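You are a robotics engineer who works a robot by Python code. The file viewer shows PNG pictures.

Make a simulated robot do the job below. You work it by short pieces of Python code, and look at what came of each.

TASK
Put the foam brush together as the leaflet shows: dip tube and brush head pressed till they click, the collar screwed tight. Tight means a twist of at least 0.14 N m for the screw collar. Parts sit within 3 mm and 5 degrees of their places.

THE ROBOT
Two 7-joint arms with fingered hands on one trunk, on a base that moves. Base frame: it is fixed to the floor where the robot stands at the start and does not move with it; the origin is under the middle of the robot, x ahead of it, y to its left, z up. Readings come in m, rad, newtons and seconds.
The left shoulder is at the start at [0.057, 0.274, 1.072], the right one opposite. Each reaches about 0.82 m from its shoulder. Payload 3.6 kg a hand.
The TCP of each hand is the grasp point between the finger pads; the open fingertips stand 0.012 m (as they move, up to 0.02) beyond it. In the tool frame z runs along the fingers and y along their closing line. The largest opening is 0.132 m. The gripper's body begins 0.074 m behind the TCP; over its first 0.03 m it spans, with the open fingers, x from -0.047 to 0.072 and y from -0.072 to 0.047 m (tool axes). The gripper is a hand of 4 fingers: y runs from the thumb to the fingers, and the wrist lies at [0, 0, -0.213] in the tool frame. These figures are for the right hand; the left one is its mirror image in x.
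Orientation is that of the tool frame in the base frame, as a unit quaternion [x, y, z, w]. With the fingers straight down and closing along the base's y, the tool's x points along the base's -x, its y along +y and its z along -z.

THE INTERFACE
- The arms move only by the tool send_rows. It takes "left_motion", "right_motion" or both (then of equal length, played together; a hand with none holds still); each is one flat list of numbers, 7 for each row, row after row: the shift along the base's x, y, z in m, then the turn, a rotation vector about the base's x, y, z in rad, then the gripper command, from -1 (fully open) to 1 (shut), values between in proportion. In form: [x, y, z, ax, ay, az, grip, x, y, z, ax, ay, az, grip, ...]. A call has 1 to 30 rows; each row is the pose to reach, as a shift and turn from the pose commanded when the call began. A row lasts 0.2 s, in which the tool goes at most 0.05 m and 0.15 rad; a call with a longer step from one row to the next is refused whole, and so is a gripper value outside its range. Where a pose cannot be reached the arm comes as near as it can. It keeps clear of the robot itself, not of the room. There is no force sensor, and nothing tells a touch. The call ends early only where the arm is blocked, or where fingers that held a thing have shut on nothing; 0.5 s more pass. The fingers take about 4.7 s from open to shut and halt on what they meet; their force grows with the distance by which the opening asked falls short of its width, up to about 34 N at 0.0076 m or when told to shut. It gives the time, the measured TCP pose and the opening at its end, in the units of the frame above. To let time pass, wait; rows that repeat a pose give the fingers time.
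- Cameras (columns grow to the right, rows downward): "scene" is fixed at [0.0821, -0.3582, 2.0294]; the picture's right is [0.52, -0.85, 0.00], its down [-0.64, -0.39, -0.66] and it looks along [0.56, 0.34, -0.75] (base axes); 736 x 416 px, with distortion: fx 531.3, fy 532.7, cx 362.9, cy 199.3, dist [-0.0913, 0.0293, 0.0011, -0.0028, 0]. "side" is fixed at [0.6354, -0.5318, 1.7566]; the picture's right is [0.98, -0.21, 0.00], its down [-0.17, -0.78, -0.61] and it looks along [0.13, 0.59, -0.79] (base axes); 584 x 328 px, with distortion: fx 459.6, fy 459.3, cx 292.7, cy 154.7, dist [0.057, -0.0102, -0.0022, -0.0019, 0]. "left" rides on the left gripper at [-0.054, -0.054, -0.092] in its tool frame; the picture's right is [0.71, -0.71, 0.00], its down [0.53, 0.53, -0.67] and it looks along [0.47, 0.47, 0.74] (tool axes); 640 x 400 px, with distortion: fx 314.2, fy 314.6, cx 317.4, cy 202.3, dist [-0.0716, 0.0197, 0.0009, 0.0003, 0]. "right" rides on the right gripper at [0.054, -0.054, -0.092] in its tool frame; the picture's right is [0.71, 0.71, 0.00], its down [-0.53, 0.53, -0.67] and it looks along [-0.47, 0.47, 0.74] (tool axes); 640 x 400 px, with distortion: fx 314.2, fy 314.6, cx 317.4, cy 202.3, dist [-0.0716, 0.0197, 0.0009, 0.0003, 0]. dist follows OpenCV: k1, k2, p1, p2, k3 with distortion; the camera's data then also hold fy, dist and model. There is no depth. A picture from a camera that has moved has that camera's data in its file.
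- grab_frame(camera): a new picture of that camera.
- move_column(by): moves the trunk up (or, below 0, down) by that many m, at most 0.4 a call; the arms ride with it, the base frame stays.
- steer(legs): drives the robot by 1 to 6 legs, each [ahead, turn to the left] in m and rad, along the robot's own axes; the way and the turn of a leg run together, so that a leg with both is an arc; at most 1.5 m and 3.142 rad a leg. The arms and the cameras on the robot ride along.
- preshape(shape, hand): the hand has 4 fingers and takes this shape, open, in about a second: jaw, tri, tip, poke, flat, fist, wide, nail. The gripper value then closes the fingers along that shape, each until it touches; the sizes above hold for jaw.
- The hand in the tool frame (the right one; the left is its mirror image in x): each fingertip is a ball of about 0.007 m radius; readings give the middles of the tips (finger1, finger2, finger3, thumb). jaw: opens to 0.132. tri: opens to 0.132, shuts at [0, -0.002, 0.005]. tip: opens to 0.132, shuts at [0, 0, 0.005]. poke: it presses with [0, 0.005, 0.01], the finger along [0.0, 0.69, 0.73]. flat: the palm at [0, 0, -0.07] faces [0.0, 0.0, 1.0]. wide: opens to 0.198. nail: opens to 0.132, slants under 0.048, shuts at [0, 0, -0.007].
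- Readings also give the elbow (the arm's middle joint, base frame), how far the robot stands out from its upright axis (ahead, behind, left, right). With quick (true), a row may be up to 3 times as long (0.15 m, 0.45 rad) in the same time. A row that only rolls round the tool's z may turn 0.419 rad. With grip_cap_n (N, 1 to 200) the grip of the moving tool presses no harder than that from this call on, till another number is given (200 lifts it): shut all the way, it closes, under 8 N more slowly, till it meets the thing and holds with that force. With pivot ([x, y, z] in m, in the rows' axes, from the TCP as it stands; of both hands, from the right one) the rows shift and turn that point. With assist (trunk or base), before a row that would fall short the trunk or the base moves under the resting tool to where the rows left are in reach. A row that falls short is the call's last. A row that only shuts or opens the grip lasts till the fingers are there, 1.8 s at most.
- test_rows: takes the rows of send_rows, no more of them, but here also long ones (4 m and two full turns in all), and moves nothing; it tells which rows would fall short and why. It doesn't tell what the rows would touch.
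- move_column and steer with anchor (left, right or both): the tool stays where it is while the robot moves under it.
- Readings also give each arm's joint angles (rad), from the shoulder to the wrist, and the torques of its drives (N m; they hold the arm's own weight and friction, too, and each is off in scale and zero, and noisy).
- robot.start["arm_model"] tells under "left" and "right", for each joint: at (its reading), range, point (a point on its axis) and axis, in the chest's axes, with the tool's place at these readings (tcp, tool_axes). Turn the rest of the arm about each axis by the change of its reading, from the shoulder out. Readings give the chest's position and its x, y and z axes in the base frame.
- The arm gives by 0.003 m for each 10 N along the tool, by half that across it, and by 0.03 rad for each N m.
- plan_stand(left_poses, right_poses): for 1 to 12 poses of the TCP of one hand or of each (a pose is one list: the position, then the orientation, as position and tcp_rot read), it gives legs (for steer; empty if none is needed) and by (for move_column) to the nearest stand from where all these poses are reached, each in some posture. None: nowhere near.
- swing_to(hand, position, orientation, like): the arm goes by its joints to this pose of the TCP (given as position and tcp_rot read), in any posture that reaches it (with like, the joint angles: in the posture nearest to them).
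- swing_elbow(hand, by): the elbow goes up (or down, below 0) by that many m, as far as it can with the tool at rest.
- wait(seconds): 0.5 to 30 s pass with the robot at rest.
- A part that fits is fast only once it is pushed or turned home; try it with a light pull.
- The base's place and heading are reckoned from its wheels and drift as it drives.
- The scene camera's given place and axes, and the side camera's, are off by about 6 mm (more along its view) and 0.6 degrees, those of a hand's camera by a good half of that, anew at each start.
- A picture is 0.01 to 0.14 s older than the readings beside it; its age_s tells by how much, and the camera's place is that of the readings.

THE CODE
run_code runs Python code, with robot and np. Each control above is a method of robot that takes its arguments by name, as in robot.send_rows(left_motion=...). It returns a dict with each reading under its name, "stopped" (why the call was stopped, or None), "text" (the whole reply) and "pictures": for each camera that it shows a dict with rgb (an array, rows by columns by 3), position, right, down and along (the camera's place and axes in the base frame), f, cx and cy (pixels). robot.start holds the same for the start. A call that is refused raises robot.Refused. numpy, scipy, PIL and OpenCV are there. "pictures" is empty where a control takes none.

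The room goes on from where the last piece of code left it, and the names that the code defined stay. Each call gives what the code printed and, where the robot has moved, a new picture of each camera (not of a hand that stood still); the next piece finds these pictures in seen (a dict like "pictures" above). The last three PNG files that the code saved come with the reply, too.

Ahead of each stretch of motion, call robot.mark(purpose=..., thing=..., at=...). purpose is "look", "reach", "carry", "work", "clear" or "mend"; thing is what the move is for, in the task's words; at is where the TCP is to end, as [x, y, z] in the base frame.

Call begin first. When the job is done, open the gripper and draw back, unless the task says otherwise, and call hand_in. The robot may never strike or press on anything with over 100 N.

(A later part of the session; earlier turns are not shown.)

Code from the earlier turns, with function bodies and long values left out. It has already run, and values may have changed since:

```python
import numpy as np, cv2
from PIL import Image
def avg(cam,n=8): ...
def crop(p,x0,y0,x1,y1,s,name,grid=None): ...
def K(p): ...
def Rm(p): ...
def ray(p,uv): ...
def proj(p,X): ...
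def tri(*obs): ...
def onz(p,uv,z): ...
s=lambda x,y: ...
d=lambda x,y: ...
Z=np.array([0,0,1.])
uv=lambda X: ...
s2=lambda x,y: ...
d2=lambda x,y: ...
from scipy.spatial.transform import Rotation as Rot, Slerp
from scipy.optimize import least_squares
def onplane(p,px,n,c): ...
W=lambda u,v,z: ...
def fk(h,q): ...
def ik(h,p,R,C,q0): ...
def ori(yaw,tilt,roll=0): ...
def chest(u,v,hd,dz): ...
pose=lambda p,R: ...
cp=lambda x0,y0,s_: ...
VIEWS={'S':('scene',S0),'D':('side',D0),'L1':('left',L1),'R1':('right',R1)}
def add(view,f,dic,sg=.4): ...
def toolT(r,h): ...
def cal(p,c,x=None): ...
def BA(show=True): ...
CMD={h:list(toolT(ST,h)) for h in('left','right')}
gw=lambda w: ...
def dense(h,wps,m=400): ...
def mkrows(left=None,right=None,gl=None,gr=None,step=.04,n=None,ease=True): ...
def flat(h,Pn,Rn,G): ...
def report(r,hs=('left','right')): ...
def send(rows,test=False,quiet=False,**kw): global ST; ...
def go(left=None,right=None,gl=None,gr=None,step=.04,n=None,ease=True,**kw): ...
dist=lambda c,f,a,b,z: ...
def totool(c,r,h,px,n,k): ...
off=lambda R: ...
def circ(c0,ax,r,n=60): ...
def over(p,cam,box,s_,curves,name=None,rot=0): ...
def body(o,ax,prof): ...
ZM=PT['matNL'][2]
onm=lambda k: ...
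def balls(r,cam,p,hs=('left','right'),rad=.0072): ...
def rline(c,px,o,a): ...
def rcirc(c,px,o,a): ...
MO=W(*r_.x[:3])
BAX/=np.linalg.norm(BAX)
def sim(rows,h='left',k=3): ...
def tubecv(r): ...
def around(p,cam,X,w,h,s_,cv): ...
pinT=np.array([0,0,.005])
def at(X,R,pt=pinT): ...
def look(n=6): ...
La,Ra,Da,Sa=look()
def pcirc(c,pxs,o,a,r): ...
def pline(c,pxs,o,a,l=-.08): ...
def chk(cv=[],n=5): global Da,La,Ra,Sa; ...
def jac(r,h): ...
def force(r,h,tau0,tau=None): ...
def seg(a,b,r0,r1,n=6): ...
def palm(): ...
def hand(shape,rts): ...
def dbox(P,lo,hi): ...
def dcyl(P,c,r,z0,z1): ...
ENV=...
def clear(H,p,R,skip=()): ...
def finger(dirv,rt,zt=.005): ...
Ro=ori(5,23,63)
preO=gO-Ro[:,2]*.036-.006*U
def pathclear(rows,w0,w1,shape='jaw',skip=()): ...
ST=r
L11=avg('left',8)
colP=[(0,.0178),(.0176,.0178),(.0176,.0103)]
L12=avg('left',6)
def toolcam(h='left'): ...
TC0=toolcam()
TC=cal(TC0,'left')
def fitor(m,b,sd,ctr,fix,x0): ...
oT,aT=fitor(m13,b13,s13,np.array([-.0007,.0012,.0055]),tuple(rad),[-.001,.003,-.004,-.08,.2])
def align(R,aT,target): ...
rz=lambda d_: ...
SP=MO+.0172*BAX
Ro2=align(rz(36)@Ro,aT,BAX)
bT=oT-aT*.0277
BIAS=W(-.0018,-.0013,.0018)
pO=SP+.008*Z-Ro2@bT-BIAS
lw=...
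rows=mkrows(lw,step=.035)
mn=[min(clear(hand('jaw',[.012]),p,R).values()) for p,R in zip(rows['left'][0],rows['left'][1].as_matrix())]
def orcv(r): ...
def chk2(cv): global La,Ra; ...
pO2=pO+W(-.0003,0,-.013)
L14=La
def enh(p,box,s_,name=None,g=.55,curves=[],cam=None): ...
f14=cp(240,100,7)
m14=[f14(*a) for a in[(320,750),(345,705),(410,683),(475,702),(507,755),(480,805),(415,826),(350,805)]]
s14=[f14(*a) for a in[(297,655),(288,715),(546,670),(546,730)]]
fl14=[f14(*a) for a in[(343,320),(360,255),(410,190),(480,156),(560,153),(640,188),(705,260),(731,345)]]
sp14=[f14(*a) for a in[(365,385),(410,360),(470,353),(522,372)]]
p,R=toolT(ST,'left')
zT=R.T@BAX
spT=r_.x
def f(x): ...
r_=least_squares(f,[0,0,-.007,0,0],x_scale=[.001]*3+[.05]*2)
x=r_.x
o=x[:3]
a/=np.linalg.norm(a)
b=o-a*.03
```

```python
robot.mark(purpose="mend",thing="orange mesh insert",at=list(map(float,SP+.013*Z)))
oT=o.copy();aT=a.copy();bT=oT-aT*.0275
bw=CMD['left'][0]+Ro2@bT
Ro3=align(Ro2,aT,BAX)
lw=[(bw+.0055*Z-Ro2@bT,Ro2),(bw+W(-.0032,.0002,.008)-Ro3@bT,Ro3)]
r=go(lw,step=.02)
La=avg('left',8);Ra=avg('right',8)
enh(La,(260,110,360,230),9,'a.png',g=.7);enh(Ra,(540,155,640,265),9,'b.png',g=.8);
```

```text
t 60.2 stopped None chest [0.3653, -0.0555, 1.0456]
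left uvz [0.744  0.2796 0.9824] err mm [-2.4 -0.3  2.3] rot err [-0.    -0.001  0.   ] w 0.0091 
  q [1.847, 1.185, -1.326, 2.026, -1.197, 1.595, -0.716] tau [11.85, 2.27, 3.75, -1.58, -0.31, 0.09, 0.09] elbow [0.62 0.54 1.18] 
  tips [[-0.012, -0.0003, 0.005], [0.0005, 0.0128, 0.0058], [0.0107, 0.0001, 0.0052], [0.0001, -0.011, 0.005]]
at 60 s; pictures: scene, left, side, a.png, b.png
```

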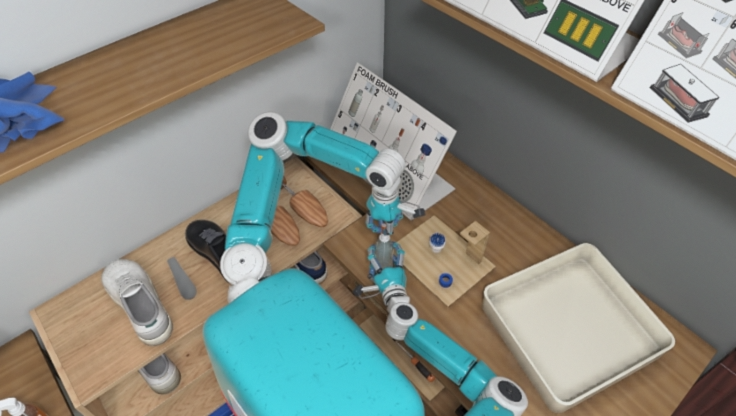

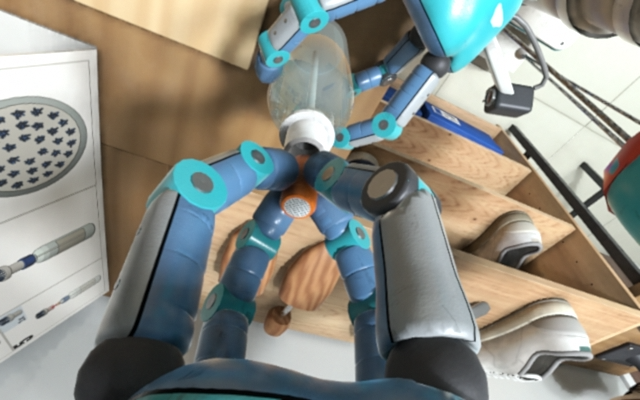

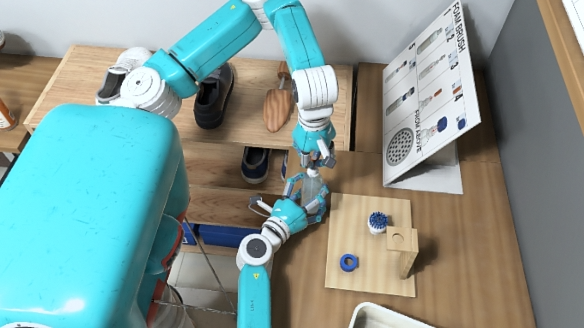

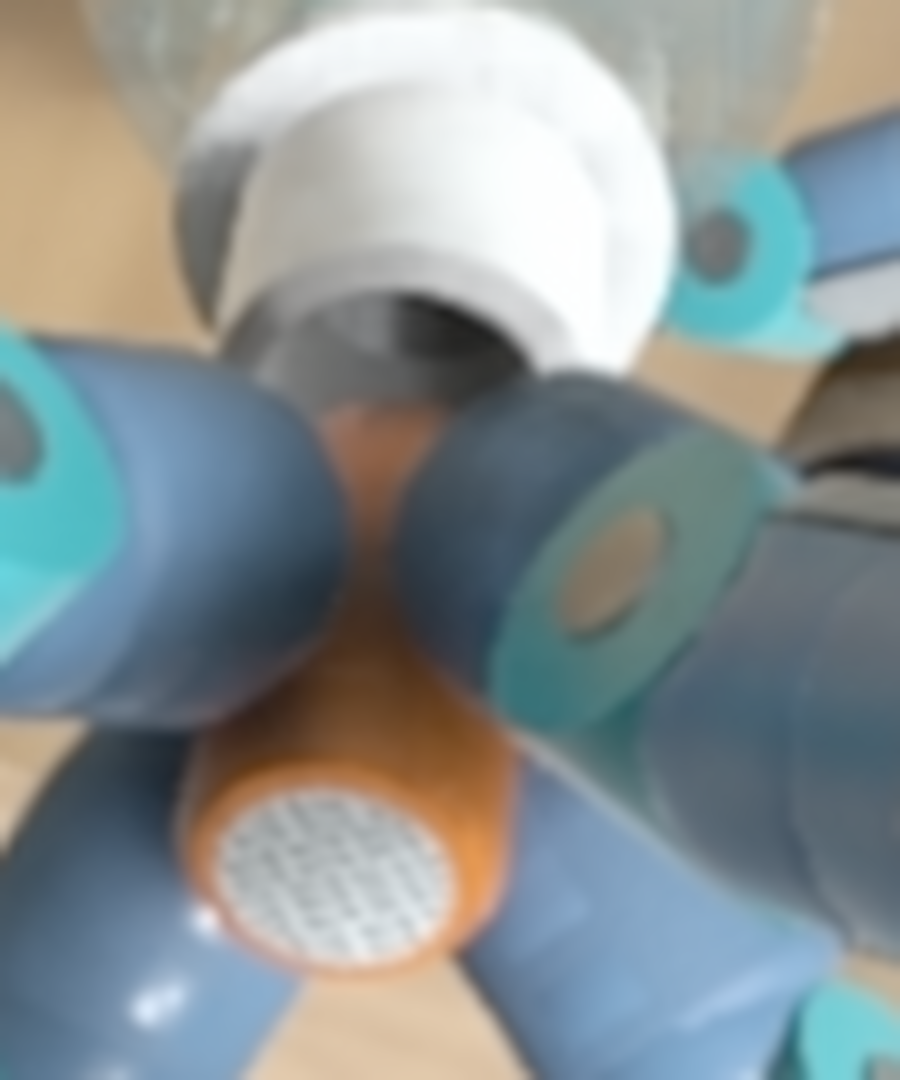

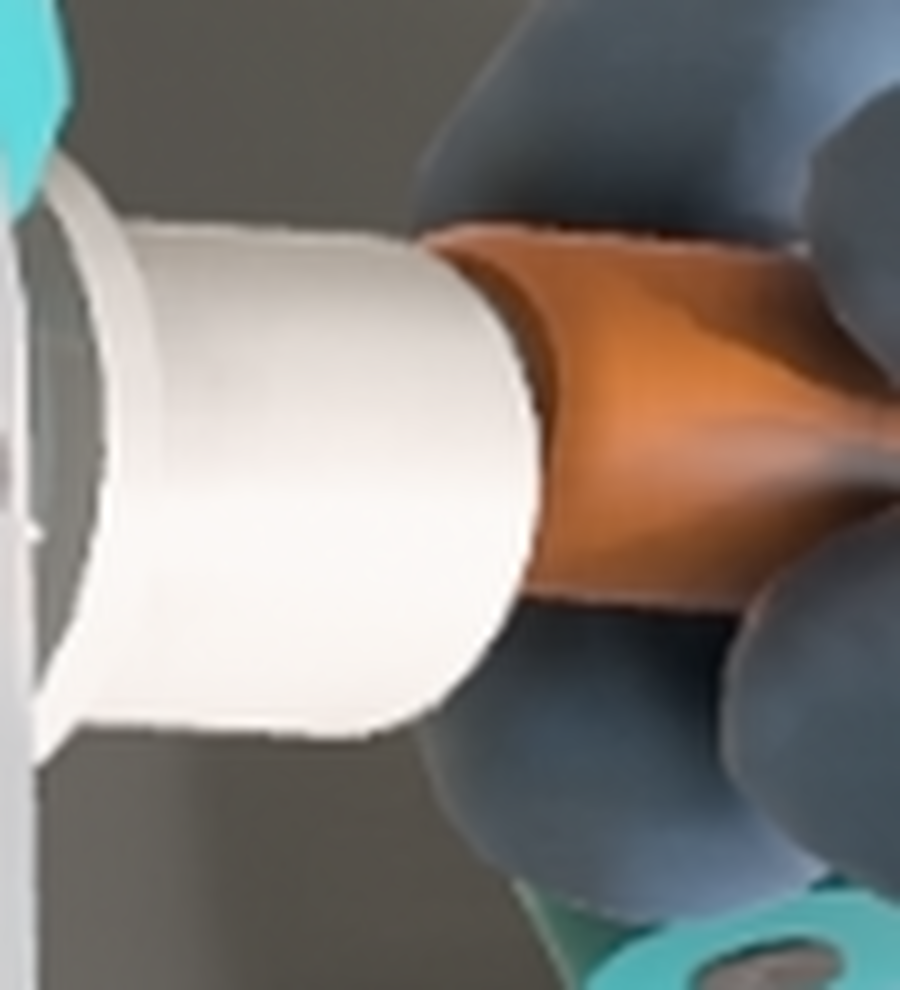

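```python
fA=cp(260,110,9);fB=cp(540,155,9)
def fused(r,p):
    "left camera, pose from the mean of the TCP reading and the picture's own"
    p0,R=toolT(r,'left');q=dict(p);q['position']=(p['position']+p0+R@TC0['position'])/2
    M=(Rm(p)+R@Rm(TC0)+CMD['left'][1]@Rm(TC0))/3;q['right'],q['down'],q['along']=M.T;return cal(q,'left')
cl=fused(ST,La);cr=cal(Ra,'right')
A=lambda L_:[fA(*a) for a in L_];Bq=lambda L_:[fB(*a) for a in L_]
flL=A([(205,320),(173,220),(195,130),(270,55),(380,12),(500,12),(600,70),(660,160),(677,240),(655,330)])
spL=A([(222,355),(270,290),(340,252),(410,245),(490,268),(560,330)]);inL=A([(262,380),(305,318),(390,290),(470,310),(528,365)])
spR=Bq([(400,238),(460,272),(510,345),(538,440),(535,550),(490,660),(420,720),(350,739)]);sdR=Bq([(150,220),(330,232),(100,724),(290,736)]);flR=Bq([(60,150),(120,225),(155,340),(162,450),(45,760)])
oM=A([(215,865),(245,810),(320,785),(400,805),(452,875),(430,940),(360,965),(260,935)]);oS=A([(185,790),(178,835),(520,770),(510,860)]);oB=A([(325,420),(355,405),(400,402),(440,412)])
oRs=Bq([(560,224),(760,249),(540,596),(730,613)]);oRb=Bq([(480,255),(530,300),(557,370),(555,440)])
def shifted(c,t): q=dict(c);q['position']=c['position']+t;return q
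def f(x):
    c1=shifted(cl,x[0:3]);c2=shifted(cr,x[3:6]);b=SP+W(*x[6:9]);a=W(x[9],x[10],1);a/=np.linalg.norm(a);Lo,ro,rm,rs,rin,hs=x[11:17]
    return np.r_[pcirc(c1,flL,SP-BAX*(hs+.0007),BAX,.0134),pcirc(c1,spL,SP,BAX,rs),pcirc(c1,inL,SP,BAX,rin),pcirc(c2,spR,SP,BAX,rs),[(rline(c2,p,SP,BAX)-rs)*2900 for p in sdR],pcirc(c2,flR,SP-BAX*hs,BAX,.0134),
      pcirc(c1,oM,b+a*Lo,a,rm),[(rline(c1,p,b,a)-ro)*2700 for p in oS],pcirc(c1,oB,b+a*.001,a,ro),[(rline(c2,p,b,a)-ro)*2900 for p in oRs],pcirc(c2,oRb,b+a*.001,a,ro),x[:6]/.002,(Lo-.0277)/.0005]
r_=least_squares(f,np.r_[np.zeros(6),-.001,.003,.003,0,0,.0277,.007,.005,.0098,.0074,.015],x_scale=[.001]*9+[.05]*2+[.001]*6);x=r_.x
print('cams',x[:6],'bottom',x[6:9],'axis',x[9:11],'dims',x[11:],'rms',np.sqrt((r_.fun**2).mean()));print(r_.fun.round(1))
```

```text
cams [ 0.0013 -0.0002 -0.0016  0.0004 -0.0006  0.0003] bottom [-0.0005  0.0036  0.002 ] axis [ 0.0164 -0.0149] dims [0.0274 0.0069 0.005  0.0098 0.0073 0.0162] rms 0.5807308309035346
[-0.8 -0.1  0.2 -0.2  0.2  1.3  0.8  0.1  0.2  0.2 -0.4 -0.   0.5  0.4
 -0.2 -1.3  0.2  0.6  0.5 -0.2 -1.1  0.4  0.1 -0.4 -0.3  0.1  0.5  0.1
 -0.1  0.4  0.3 -0.2 -0.1  0.3  0.5  0.2  0.  -0.   0.4  0.5  0.3 -0.1
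 -0.6  0.  -0.1 -0.4  0.1 -0.1  1.   0.4 -1.6 -0.8 -0.5 -0.4  1.4  0.5
  0.6  0.7 -1.7 -0.9  0.1  0.5  0.7 -0.1 -0.8  0.2 -0.3  0.2 -0.7]
at 60 s; pictures: none, as the robot has not moved
```

```python
r=go([(CMD['left'][0]+W(.0005,-.0036,0),Ro3)],n=2,ease=False)
La=avg('left',8);Ra=avg('right',8)
enh(La,(260,110,360,230),9,'a.png',g=.7);enh(Ra,(540,155,640,265),9,'b.png',g=.8);
```

```text
t 61.9 stopped None chest [0.3653, -0.0554, 1.0456]
left uvz [0.7451 0.2746 0.9813] err mm [-1.8 -1.7  1.2] rot err [-0.    -0.001  0.   ] w 0.0084 
  q [1.848, 1.168, -1.328, 2.019, -1.201, 1.592, -0.703] tau [11.31, 1.89, 3.78, -1.96, -0.24, 0.07, 0.07] elbow [0.62 0.53 1.18] 
  tips [[-0.012, -0.0003, 0.005], [0.0005, 0.0128, 0.0058], [0.0107, 0.0001, 0.0052], [0.0001, -0.011, 0.005]]
at 62 s; pictures: scene, left, side, a.png, b.png
```

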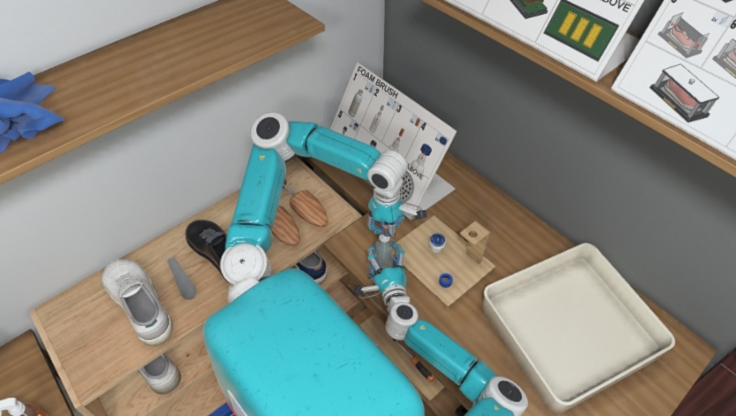

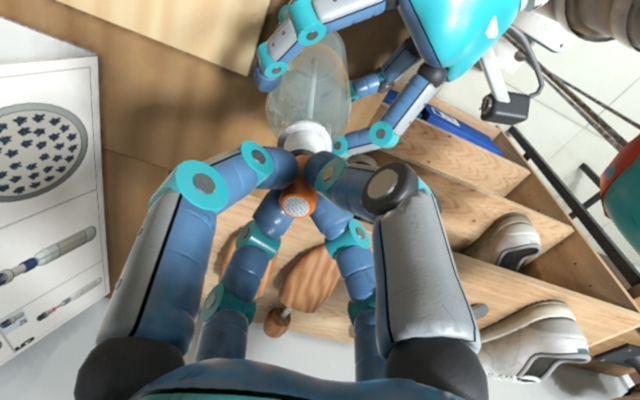

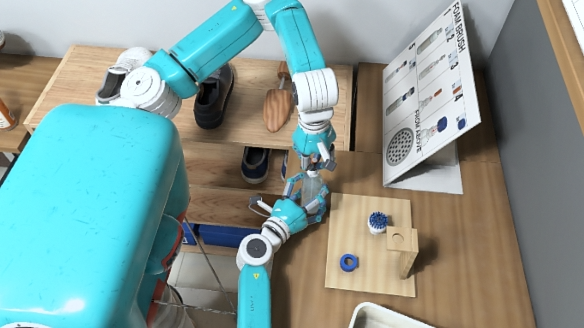

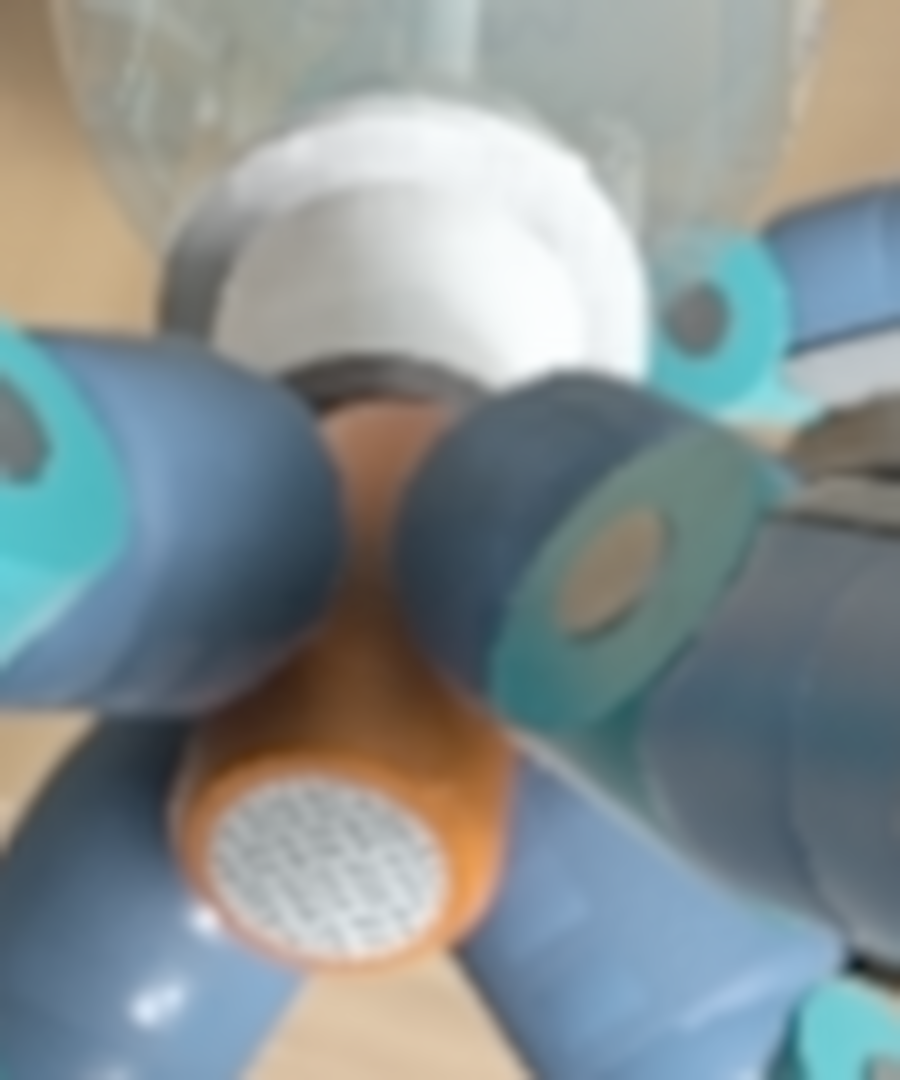

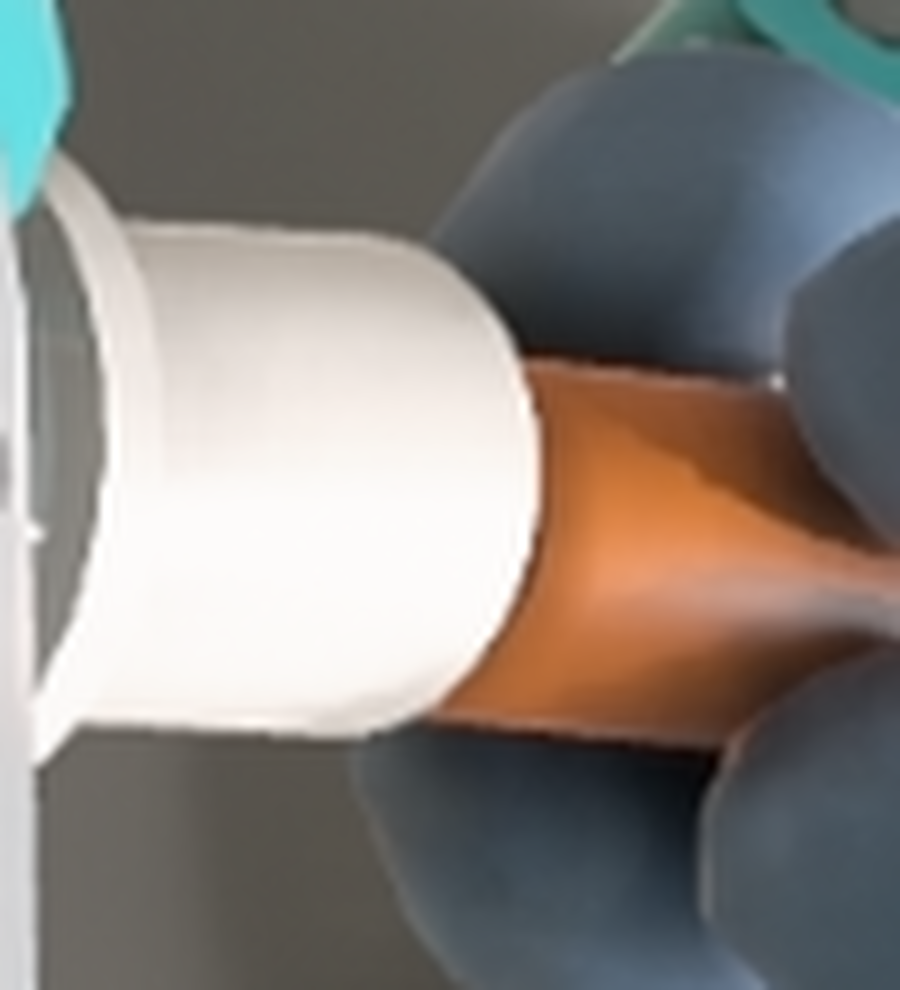

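```python
r=go([(CMD['left'][0]+W(0,.0015,0),Ro3)],n=2,ease=False)
La=avg('left',8);Ra=avg('right',8)
enh(La,(260,110,360,230),9,'a.png',g=.7);enh(Ra,(540,155,640,265),9,'b.png',g=.8);
```

```text
t 62.8 stopped None chest [0.3653, -0.0555, 1.0456]
left uvz [0.7448 0.2769 0.9817] err mm [-2.1 -0.9  1.6] rot err [-0.    -0.001  0.   ] w 0.0084 
  q [1.847, 1.173, -1.326, 2.025, -1.201, 1.593, -0.707] tau [11.37, 2.07, 3.76, -1.98, -0.24, 0.06, 0.07] elbow [0.62 0.54 1.18] 
  tips [[-0.012, -0.0003, 0.005], [0.0005, 0.0128, 0.0058], [0.0107, 0.0001, 0.0052], [0.0001, -0.011, 0.005]]
at 63 s; pictures: scene, side, a.png, b.png
```

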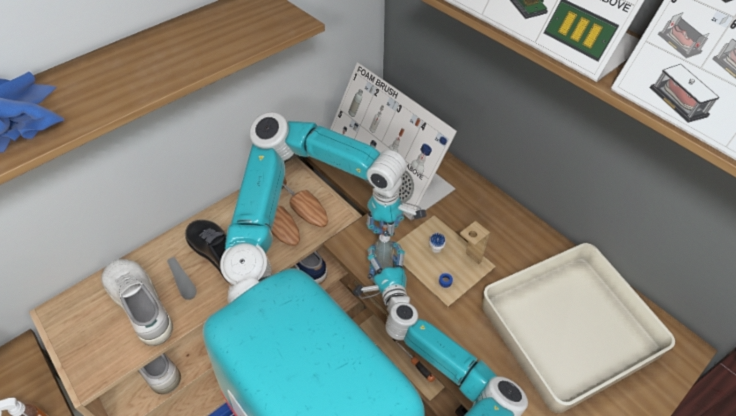

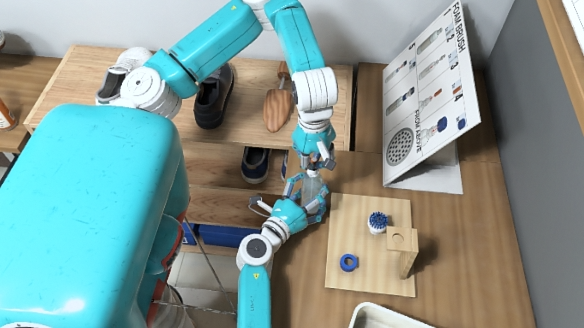

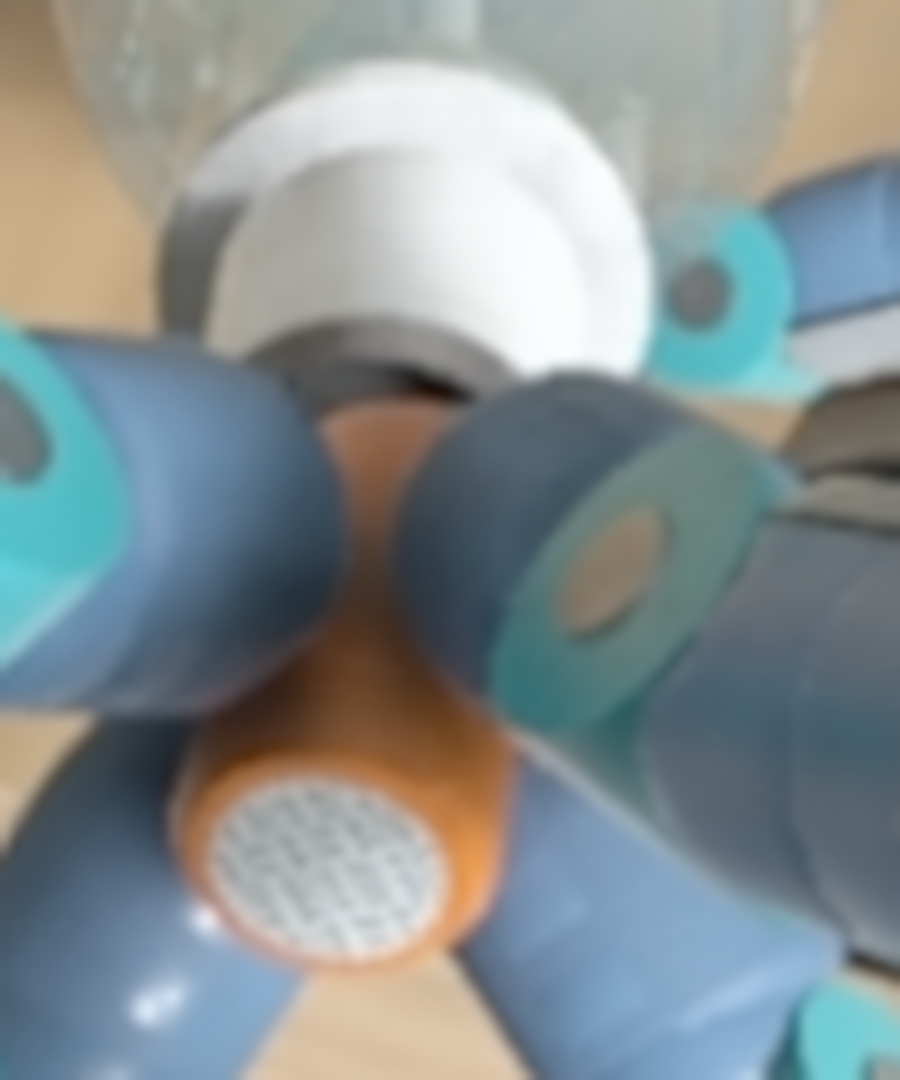

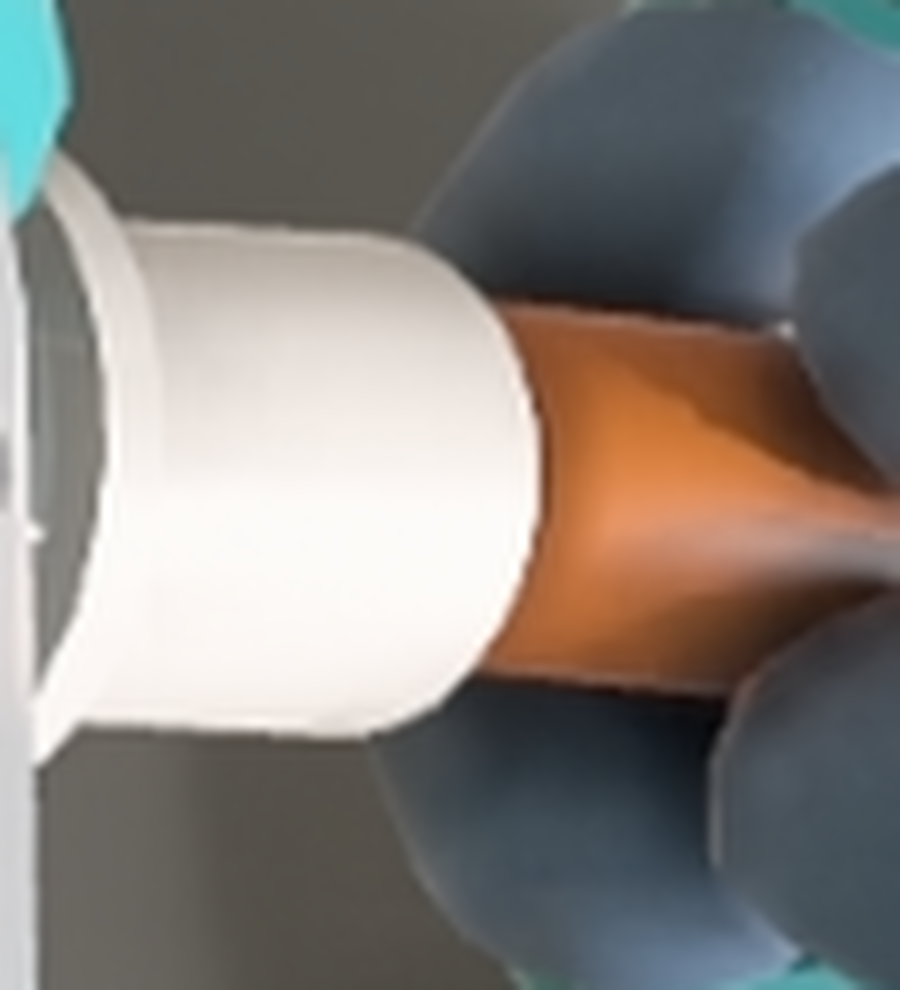

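```python
robot.mark(purpose="carry",thing="orange mesh insert",at=list(map(float,SP+.013*Z)))
p0=CMD['left'][0].copy()
r=go([(p0+W(.0006,0,-.0005),Ro3),(p0+W(.0004,0,-.008),Ro3)],n=5)
print(force(ST,'left',np.array([11.3,2.,3.76,-1.95,-.25,.07,.07])))
La=avg('left',8);Ra=avg('right',8)
enh(La,(260,110,360,230),9,'a.png',g=.7);enh(Ra,(540,155,640,265),9,'b.png',g=.8);
```

```text
t 64.3 stopped None chest [0.3653, -0.0554, 1.0456]
left uvz [0.7455 0.2772 0.9737] err mm [-1.7 -0.6  1.6] rot err [-0.    -0.003 -0.002] w 0.009 
  q [1.831, 1.171, -1.333, 2.033, -1.218, 1.58, -0.703] tau [11.59, 1.66, 3.84, -2.01, -0.07, 0.05, 0.04] elbow [0.62 0.53 1.18] 
  tips [[-0.012, -0.0003, 0.005], [0.0005, 0.0128, 0.0058], [0.0107, 0.0001, 0.0052], [0.0001, -0.011, 0.005]]
[-0.6 -0.4  0.4]
at 64 s; pictures: scene, left, side, a.png, b.png
```

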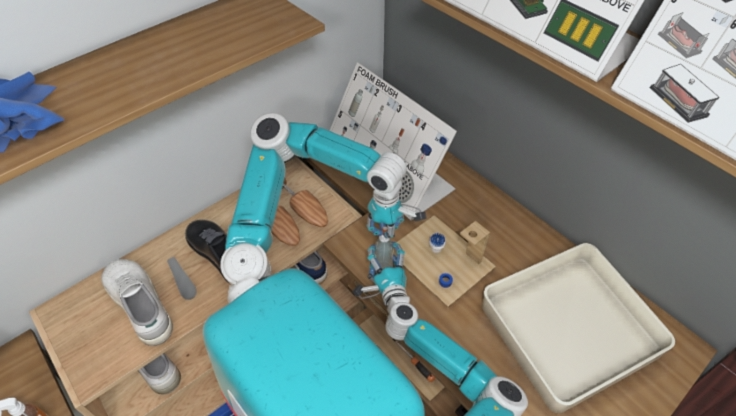

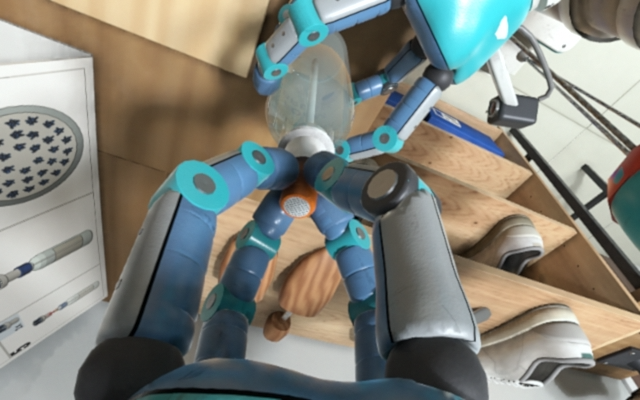

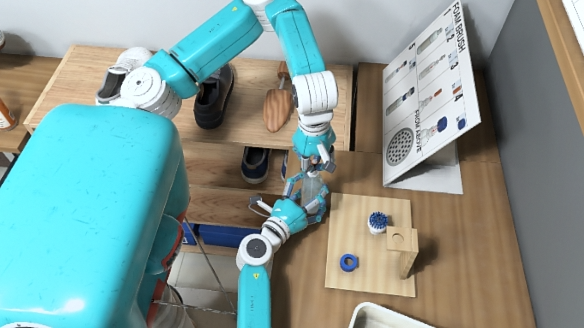

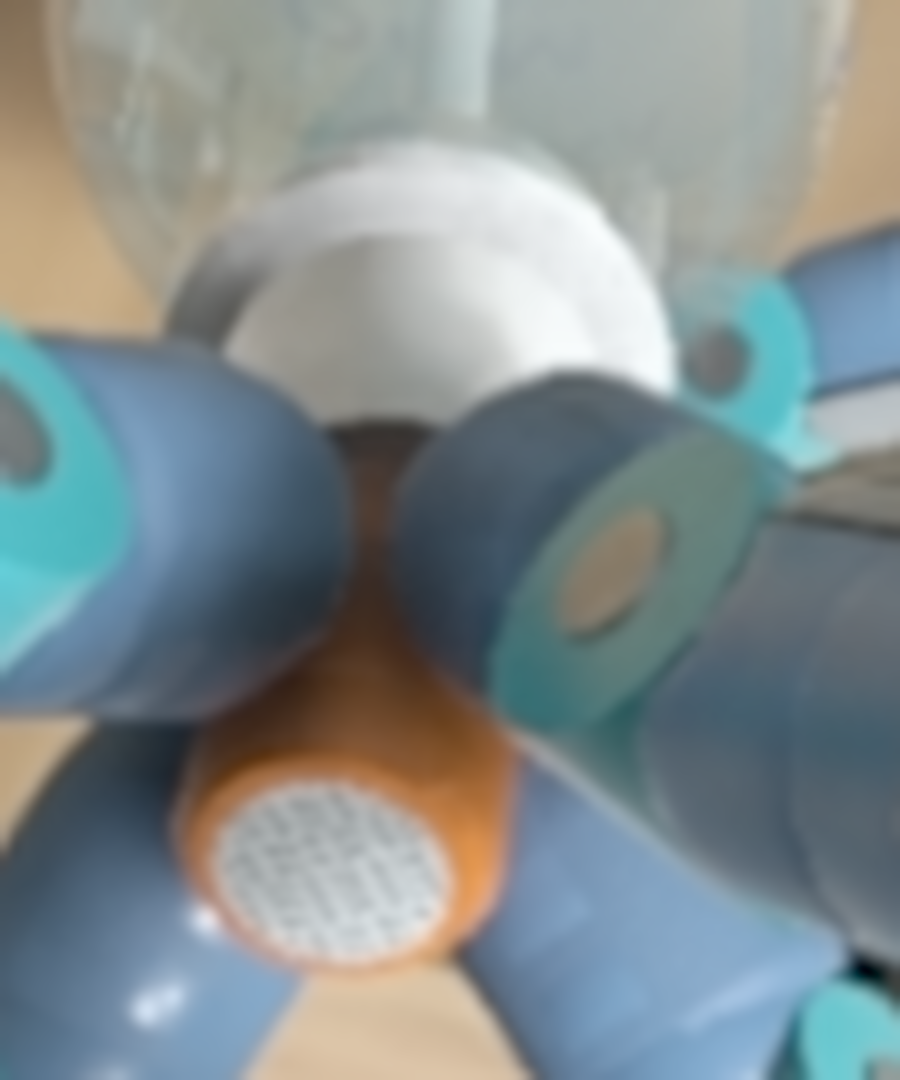

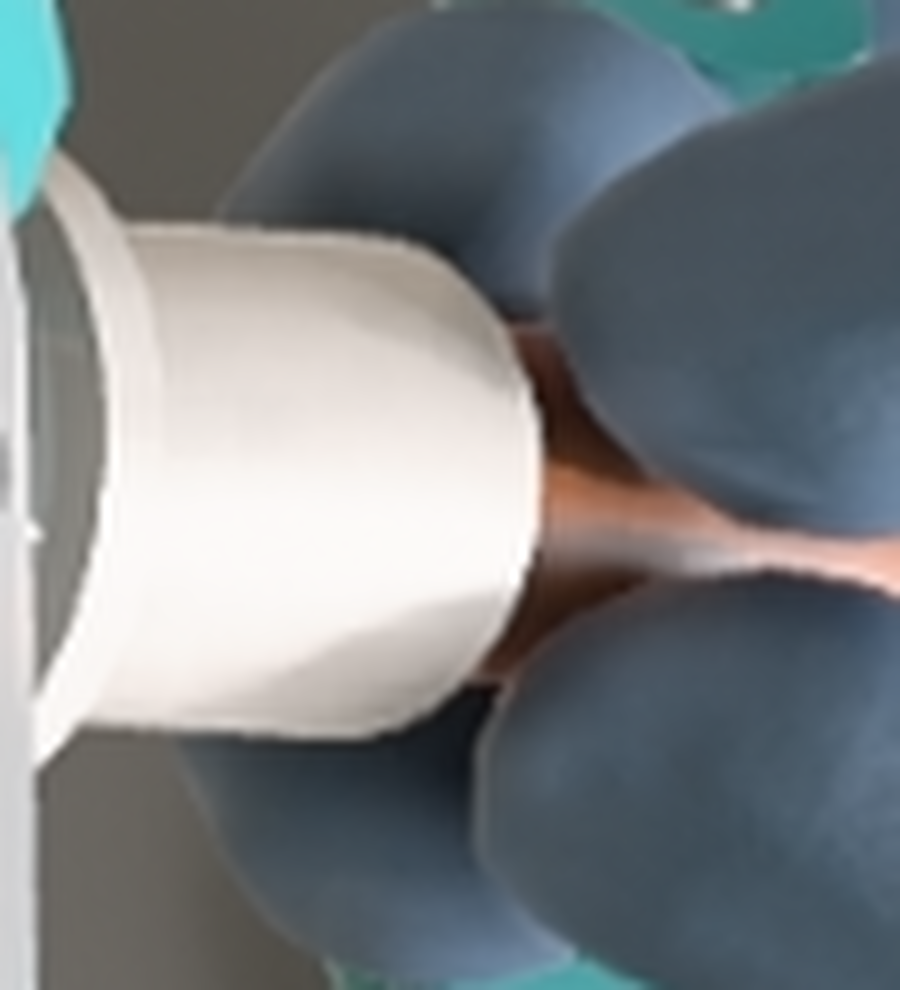

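```python
AXc=CMD['left'][0]+Ro3@np.array([-.0006,.0009,.005])   # commanded point that is truly on the bottle's axis
print(uv(AXc))
robot.mark(purpose="clear",thing="orange mesh insert",at=list(map(float,SP+.05*Z)))
r=go([tuple(CMD['left'])],gl=gw(.028),n=1)
La=avg('left',8);Ra=avg('right',8);L15=La;R15=Ra;ST15=ST
enh(La,(260,110,360,230),9,'a.png',g=.9);enh(Ra,(540,155,640,265),9,'b.png',g=.9);
```

```text
[0.7482 0.2786 0.9671]
t 65.8 stopped None chest [0.3653, -0.0555, 1.0456]
left uvz [0.7454 0.2772 0.9738] err mm [-1.8 -0.7  1.7] rot err [0.    0.001 0.   ] w 0.0268 
  q [1.831, 1.171, -1.333, 2.033, -1.216, 1.58, -0.703] tau [11.73, 2.01, 3.87, -1.88, -0.25, 0.06, 0.06] elbow [0.62 0.53 1.18] 
  tips [[-0.021, -0.0002, 0.0045], [-0.0004, 0.0216, 0.0048], [0.0208, -0.0003, 0.005], [0.0002, -0.0201, 0.006]]
at 66 s; pictures: scene, left, side, a.png, b.png
```

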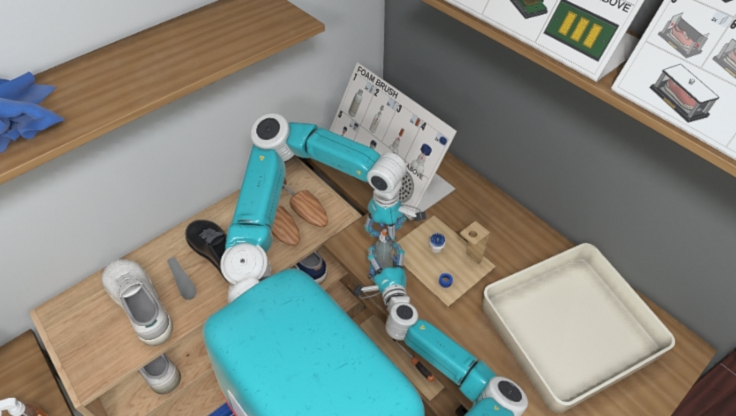

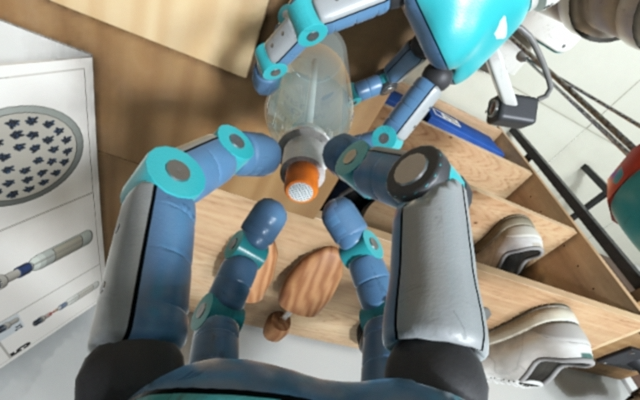

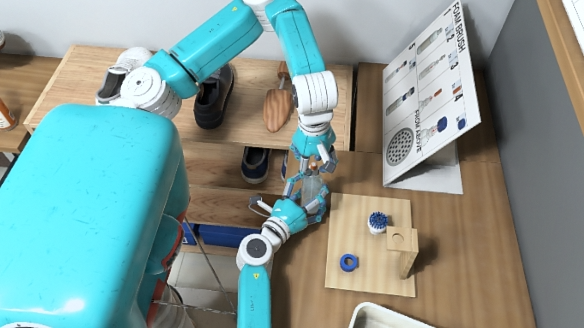

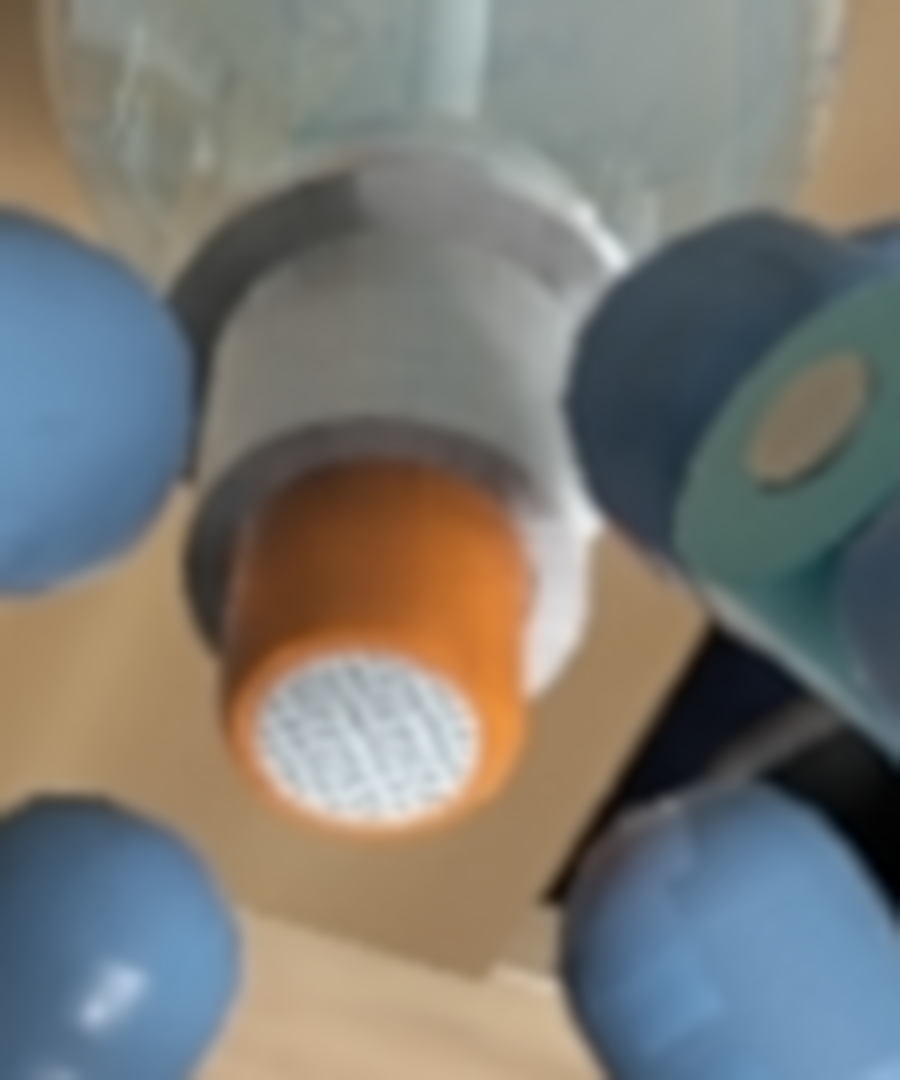

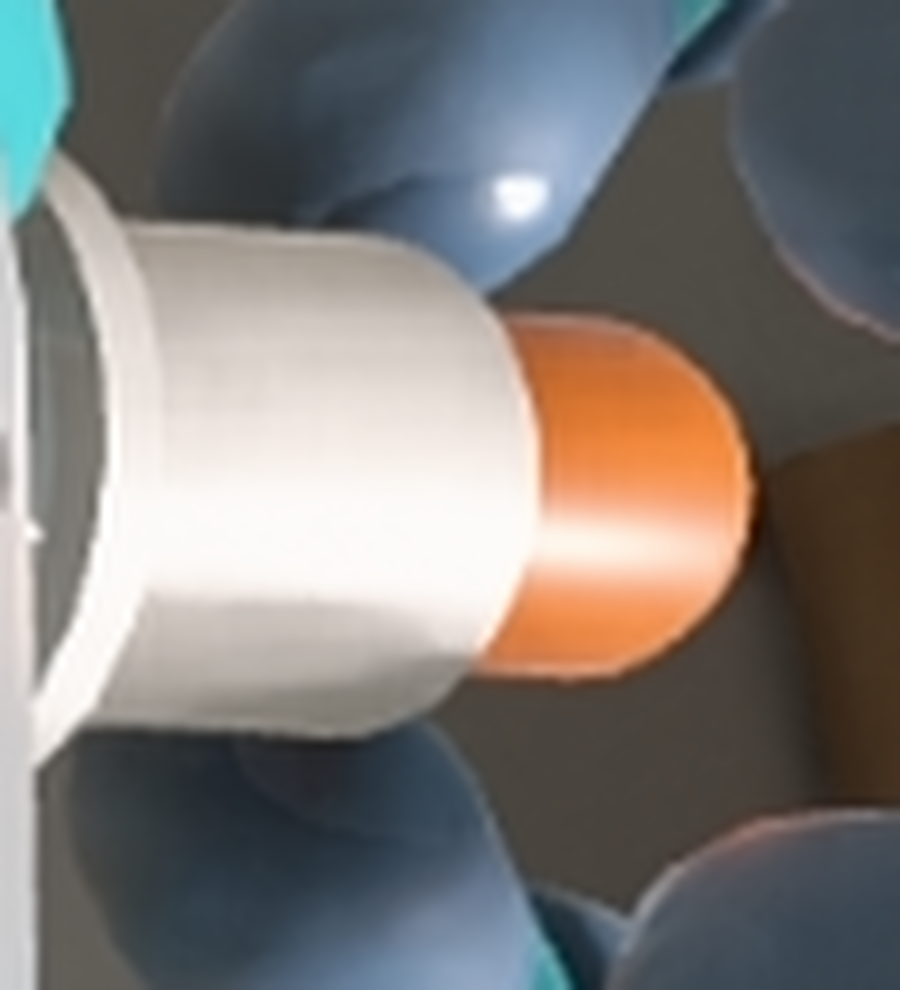

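```python
cr=shifted(cal(R15,'right'),np.array([.0004,-.0006,.0003]))
r_=least_squares(lambda x:pcirc(cr,Bq([(660,335),(730,410),(757,495),(730,585),(650,655)]),SP+BAX*x[0],BAX,.0069),[.011],x_scale=.001);print('insert shoulder above spigot',r_.x,r_.fun.round(1))
# collar from the close left pictures
VIEWS['L11']=('left',L11);VIEWS['L12']=('left',L12)
def blob(p,box,fn):
    x0,y0,x1,y1=box;m=fn(p['flt'][y0:y1,x0:x1]).astype(np.uint8);cs,_=cv2.findContours(m,cv2.RETR_LIST,cv2.CHAIN_APPROX_NONE)
    return [c[:,0]+[x0,y0] for c in sorted(cs,key=len,reverse=True)[:2]]
for Lx in(L11,L12):
    c=cal(Lx,'left')
    for ct in blob(Lx,(330,0,560,145),lambda im:(im[...,2]>150)&(im[...,0]<90)&(im[...,2]-im[...,1]>70)):
        X=np.array([uv(onz(c,q,.8243))[:2] for q in ct[::3] if q[1]>2]);rr=least_squares(lambda x:np.linalg.norm(X-x[:2],axis=1)-x[2],[.84,.134,.015],loss='cauchy',f_scale=.0004);print(rr.x)
ENV['bottle']=lambda P:np.minimum(dcyl(P,(.747,.2795),.026,.8,.92),dcyl(P,(.747,.2795),.014,.8,.97))
CO=W(.840,.1342,ZM+.0105)
H=hand('jaw',[.025,.033])
for roll in range(-180,1,15):
    R=ori(0,0,roll);cc=clear(H,CO-R@pinT,R,('collar','mat','table'));print(roll,cc)
```

```text
insert shoulder above spigot [0.0099] [ 0.7  0.1  0.8 -0.2 -1.7]
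[0.8406 0.1349 0.0173]
[0.8407 0.1351 0.0104]
[0.8404 0.1339 0.0176]
[0.8404 0.1342 0.0105]
-180 {'plate': 0.0186, 'post': 0.0483, 'brush': 0.0422, 'bottle': 0.0415, 'tray': 0.0376, 'rhand': 0.0081}
-165 {'plate': 0.0189, 'post': 0.0501, 'brush': 0.0331, 'bottle': 0.0379, 'tray': 0.0436, 'rhand': 0.0108}
-150 {'plate': 0.0189, 'post': 0.0554, 'brush': 0.0287, 'bottle': 0.0452, 'tray': 0.0542, 'rhand': 0.0258}
-135 {'plate': 0.0186, 'post': 0.0639, 'brush': 0.0306, 'bottle': 0.0609, 'tray': 0.0517, 'rhand': 0.0462}
-120 {'plate': 0.0189, 'post': 0.0553, 'brush': 0.0383, 'bottle': 0.0813, 'tray': 0.0435, 'rhand': 0.0558}
-105 {'plate': 0.0189, 'post': 0.0501, 'brush': 0.0416, 'bottle': 0.0873, 'tray': 0.0383, 'rhand': 0.0626}
-90 {'plate': 0.0105, 'post': 0.036, 'brush': 0.0422, 'bottle': 0.095, 'tray': 0.0376, 'rhand': 0.0531}
-75 {'plate': -0.0044, 'post': 0.0161, 'brush': 0.0331, 'bottle': 0.0996, 'tray': 0.0436, 'rhand': 0.047}
-60 {'plate': -0.0103, 'post': 0.005, 'brush': 0.0287, 'bottle': 0.0918, 'tray': 0.0542, 'rhand': 0.0446}
-45 {'plate': -0.0103, 'post': 0.0021, 'brush': 0.0306, 'bottle': 0.0855, 'tray': 0.0517, 'rhand': 0.0481}
-30 {'plate': -0.0103, 'post': 0.005, 'brush': 0.0383, 'bottle': 0.0839, 'tray': 0.0435, 'rhand': 0.0558}
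-15 {'plate': 0.0013, 'post': 0.0191, 'brush': 0.0489, 'bottle': 0.0873, 'tray': 0.0383, 'rhand': 0.0626}
0 {'plate': 0.0172, 'post': 0.0401, 'brush': 0.0422, 'bottle': 0.095, 'tray': 0.0337, 'rhand': 0.0531}
at 66 s; pictures: none, as the robot has not moved
```

```python
Rc=ori(0,0,-135);BIAS=W(-.002,-.0013,.0017)
CO=W(.8405,.1344,ZM+.011);gC=CO-Rc@pinT-BIAS
p0=CMD['left'][0].copy();sl=Slerp([0,1],Rot.from_matrix([Ro3,Rc]));print(uv(Rot.from_matrix(Rc@Ro3.T).as_rotvec()))
lw=[(p0+.03*Z,sl(.06).as_matrix()),(W(.805,.165,.985),sl(.7).as_matrix()),(W(.83,.137,.90),sl(.97).as_matrix()),(gC+.03*Z,Rc),(gC,Rc)]
rows=mkrows(lw,gl=gw(.052),step=.047)
pathclear(rows,.028,.052,skip=('mat','table'));sim(rows,k=8);send(rows,test=True)
```

```text
[-0.0342 -0.0208  2.7298]
0 [0.747 0.278 0.985] 0.034 [('bottle', 0.0055), ('rhand', 0.0611)]
1 [0.747 0.278 1.002] 0.039 [('bottle', 0.0218), ('rhand', 0.0759)]
2 [0.748 0.276 1.002] 0.045 [('bottle', 0.0227), ('rhand', 0.0741)]
3 [0.75  0.272 1.002] 0.05 [('bottle', 0.022), ('rhand', 0.072)]
4 [0.753 0.266 1.001] 0.052 [('bottle', 0.0197), ('rhand', 0.0706)]
5 [0.757 0.257 1.001] 0.052 [('bottle', 0.0186), ('rhand', 0.0703)]
6 [0.761 0.247 1.   ] 0.052 [('bottle', 0.0176), ('rhand', 0.0713)]
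7 [0.767 0.236 0.999] 0.052 [('bottle', 0.0165), ('rhand', 0.0712)]
8 [0.772 0.225 0.997] 0.052 [('bottle', 0.0206), ('rhand', 0.0702)]
9 [0.778 0.213 0.996] 0.052 [('bottle', 0.0308), ('rhand', 0.0664)]
10 [0.784 0.201 0.994] 0.052 [('bottle', 0.044), ('rhand', 0.0652)]
11 [0.79  0.19  0.992] 0.052 [('bottle', 0.0581), ('rhand', 0.0666)]
12 [0.796 0.18  0.99 ] 0.052 [('bottle', 0.0689), ('rhand', 0.0696)]
13 [0.801 0.171 0.987] 0.052 [('plate', 0.0711), ('bottle', 0.0738)]
14 [0.806 0.164 0.984] 0.052 [('plate', 0.0653), ('rhand', 0.0738)]
15 [0.81  0.157 0.978] 0.052 [('plate', 0.0588), ('rhand', 0.0713)]
16 [0.814 0.151 0.966] 0.052 [('plate', 0.051), ('rhand', 0.0664)]
17 [0.818 0.145 0.95 ] 0.052 [('plate', 0.0419), ('rhand', 0.0615)]
18 [0.822 0.141 0.929] 0.052 [('plate', 0.0316), ('rhand', 0.0575)]
19 [0.828 0.137 0.906] 0.052 [('plate', 0.0233), ('rhand', 0.0519)]
20 [0.84  0.136 0.866] 0.052 [('plate', 0.0157), ('collar', 0.031)]
21 [0.842 0.136 0.836] 0.052 [('collar', 0.0054), ('plate', 0.0129)]
22 [0.842 0.136 0.821] 0.052 [('collar', 0.0038), ('plate', 0.017)]
0 [0.747 0.278 0.985] cam [0.78 0.2  1.08] f1 [0.84 0.25 0.99] f3 [0.66 0.31 0.99] [ 2.03  1.19 -1.57  2.01 -1.13  1.47 -0.72] 0.0 [0.61 0.53 1.22]
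8 [0.772 0.225 0.997] cam [0.86 0.22 1.1 ] f1 [0.84 0.29 1.01] f3 [0.7  0.16 1.  ] [ 2.1   0.99 -1.61  1.82 -1.07  1.47  0.34] 0.0 [0.63 0.47 1.23]
16 [0.814 0.151 0.966] cam [0.86 0.22 1.07] f1 [0.79 0.24 0.97] f3 [0.84 0.06 0.97] [ 2.06  0.72 -1.64  1.55 -1.08  1.41  1.41] 0.0 [0.67 0.4  1.21]
22 [0.842 0.136 0.821] cam [0.84 0.22 0.92] f1 [0.78 0.2  0.83] f3 [0.91 0.07 0.83] [ 1.77  0.56 -1.66  1.45 -1.33  1.26  1.95] 0.0 [0.71 0.38 1.12]
23 rows: every row is in reach
left fingertips at the last pose, as now bent (base frame): [[0.83, -0.129, 0.818], [0.82, -0.157, 0.818], [0.847, -0.166, 0.818], [0.857, -0.139, 0.817]]
at 66 s; pictures: scene, side
```

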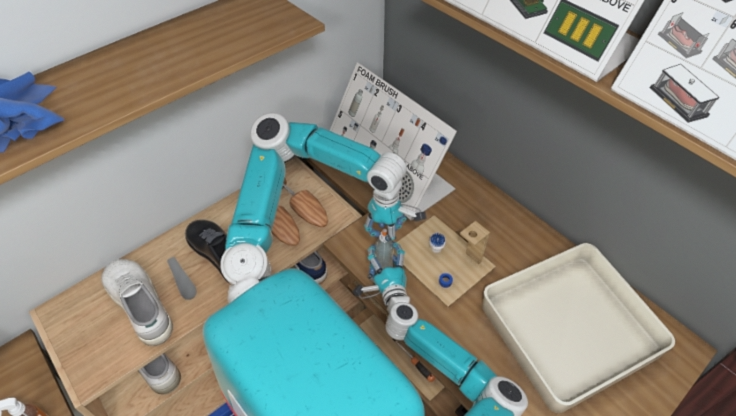

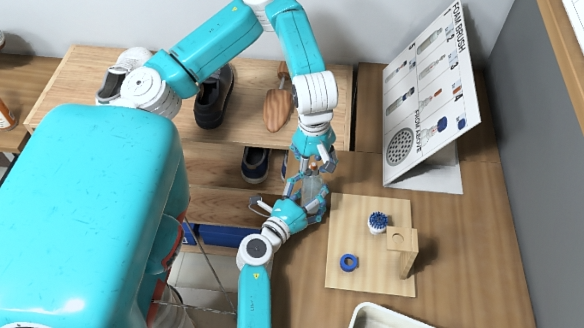

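```python
robot.mark(purpose="reach",thing="screw collar",at=list(map(float,gC)))
r=go(lw,gl=gw(.054),step=.042)
L16=avg('left',6);ST16=ST
CB=W(.8405,.1344,ZM)
over(L16,'left',(200,90,420,270),5,body(CB,Z,colP)+balls(ST,'left',L16,['left']),'a.png');
```

```text
t 71.3 stopped None chest [0.3654, -0.0555, 1.0457]
left uvz [0.8414 0.1364 0.8231] err mm [-1.1  0.7  2. ] rot err [-0.003  0.003  0.001] w 0.0548 
  q [1.888, 0.553, -1.817, 1.454, -1.187, 1.143, 1.915] tau [15.06, 4.27, 3.35, -1.9, -0.29, -0.01, 0.07] elbow [0.7  0.37 1.15] 
  tips [[-0.0343, 0.0001, 0.0052], [0.0, 0.0338, 0.005], [0.0338, 0.0, 0.0047], [0.0, -0.0346, 0.0048]]
at 71 s; pictures: scene, left, side, a.png
```

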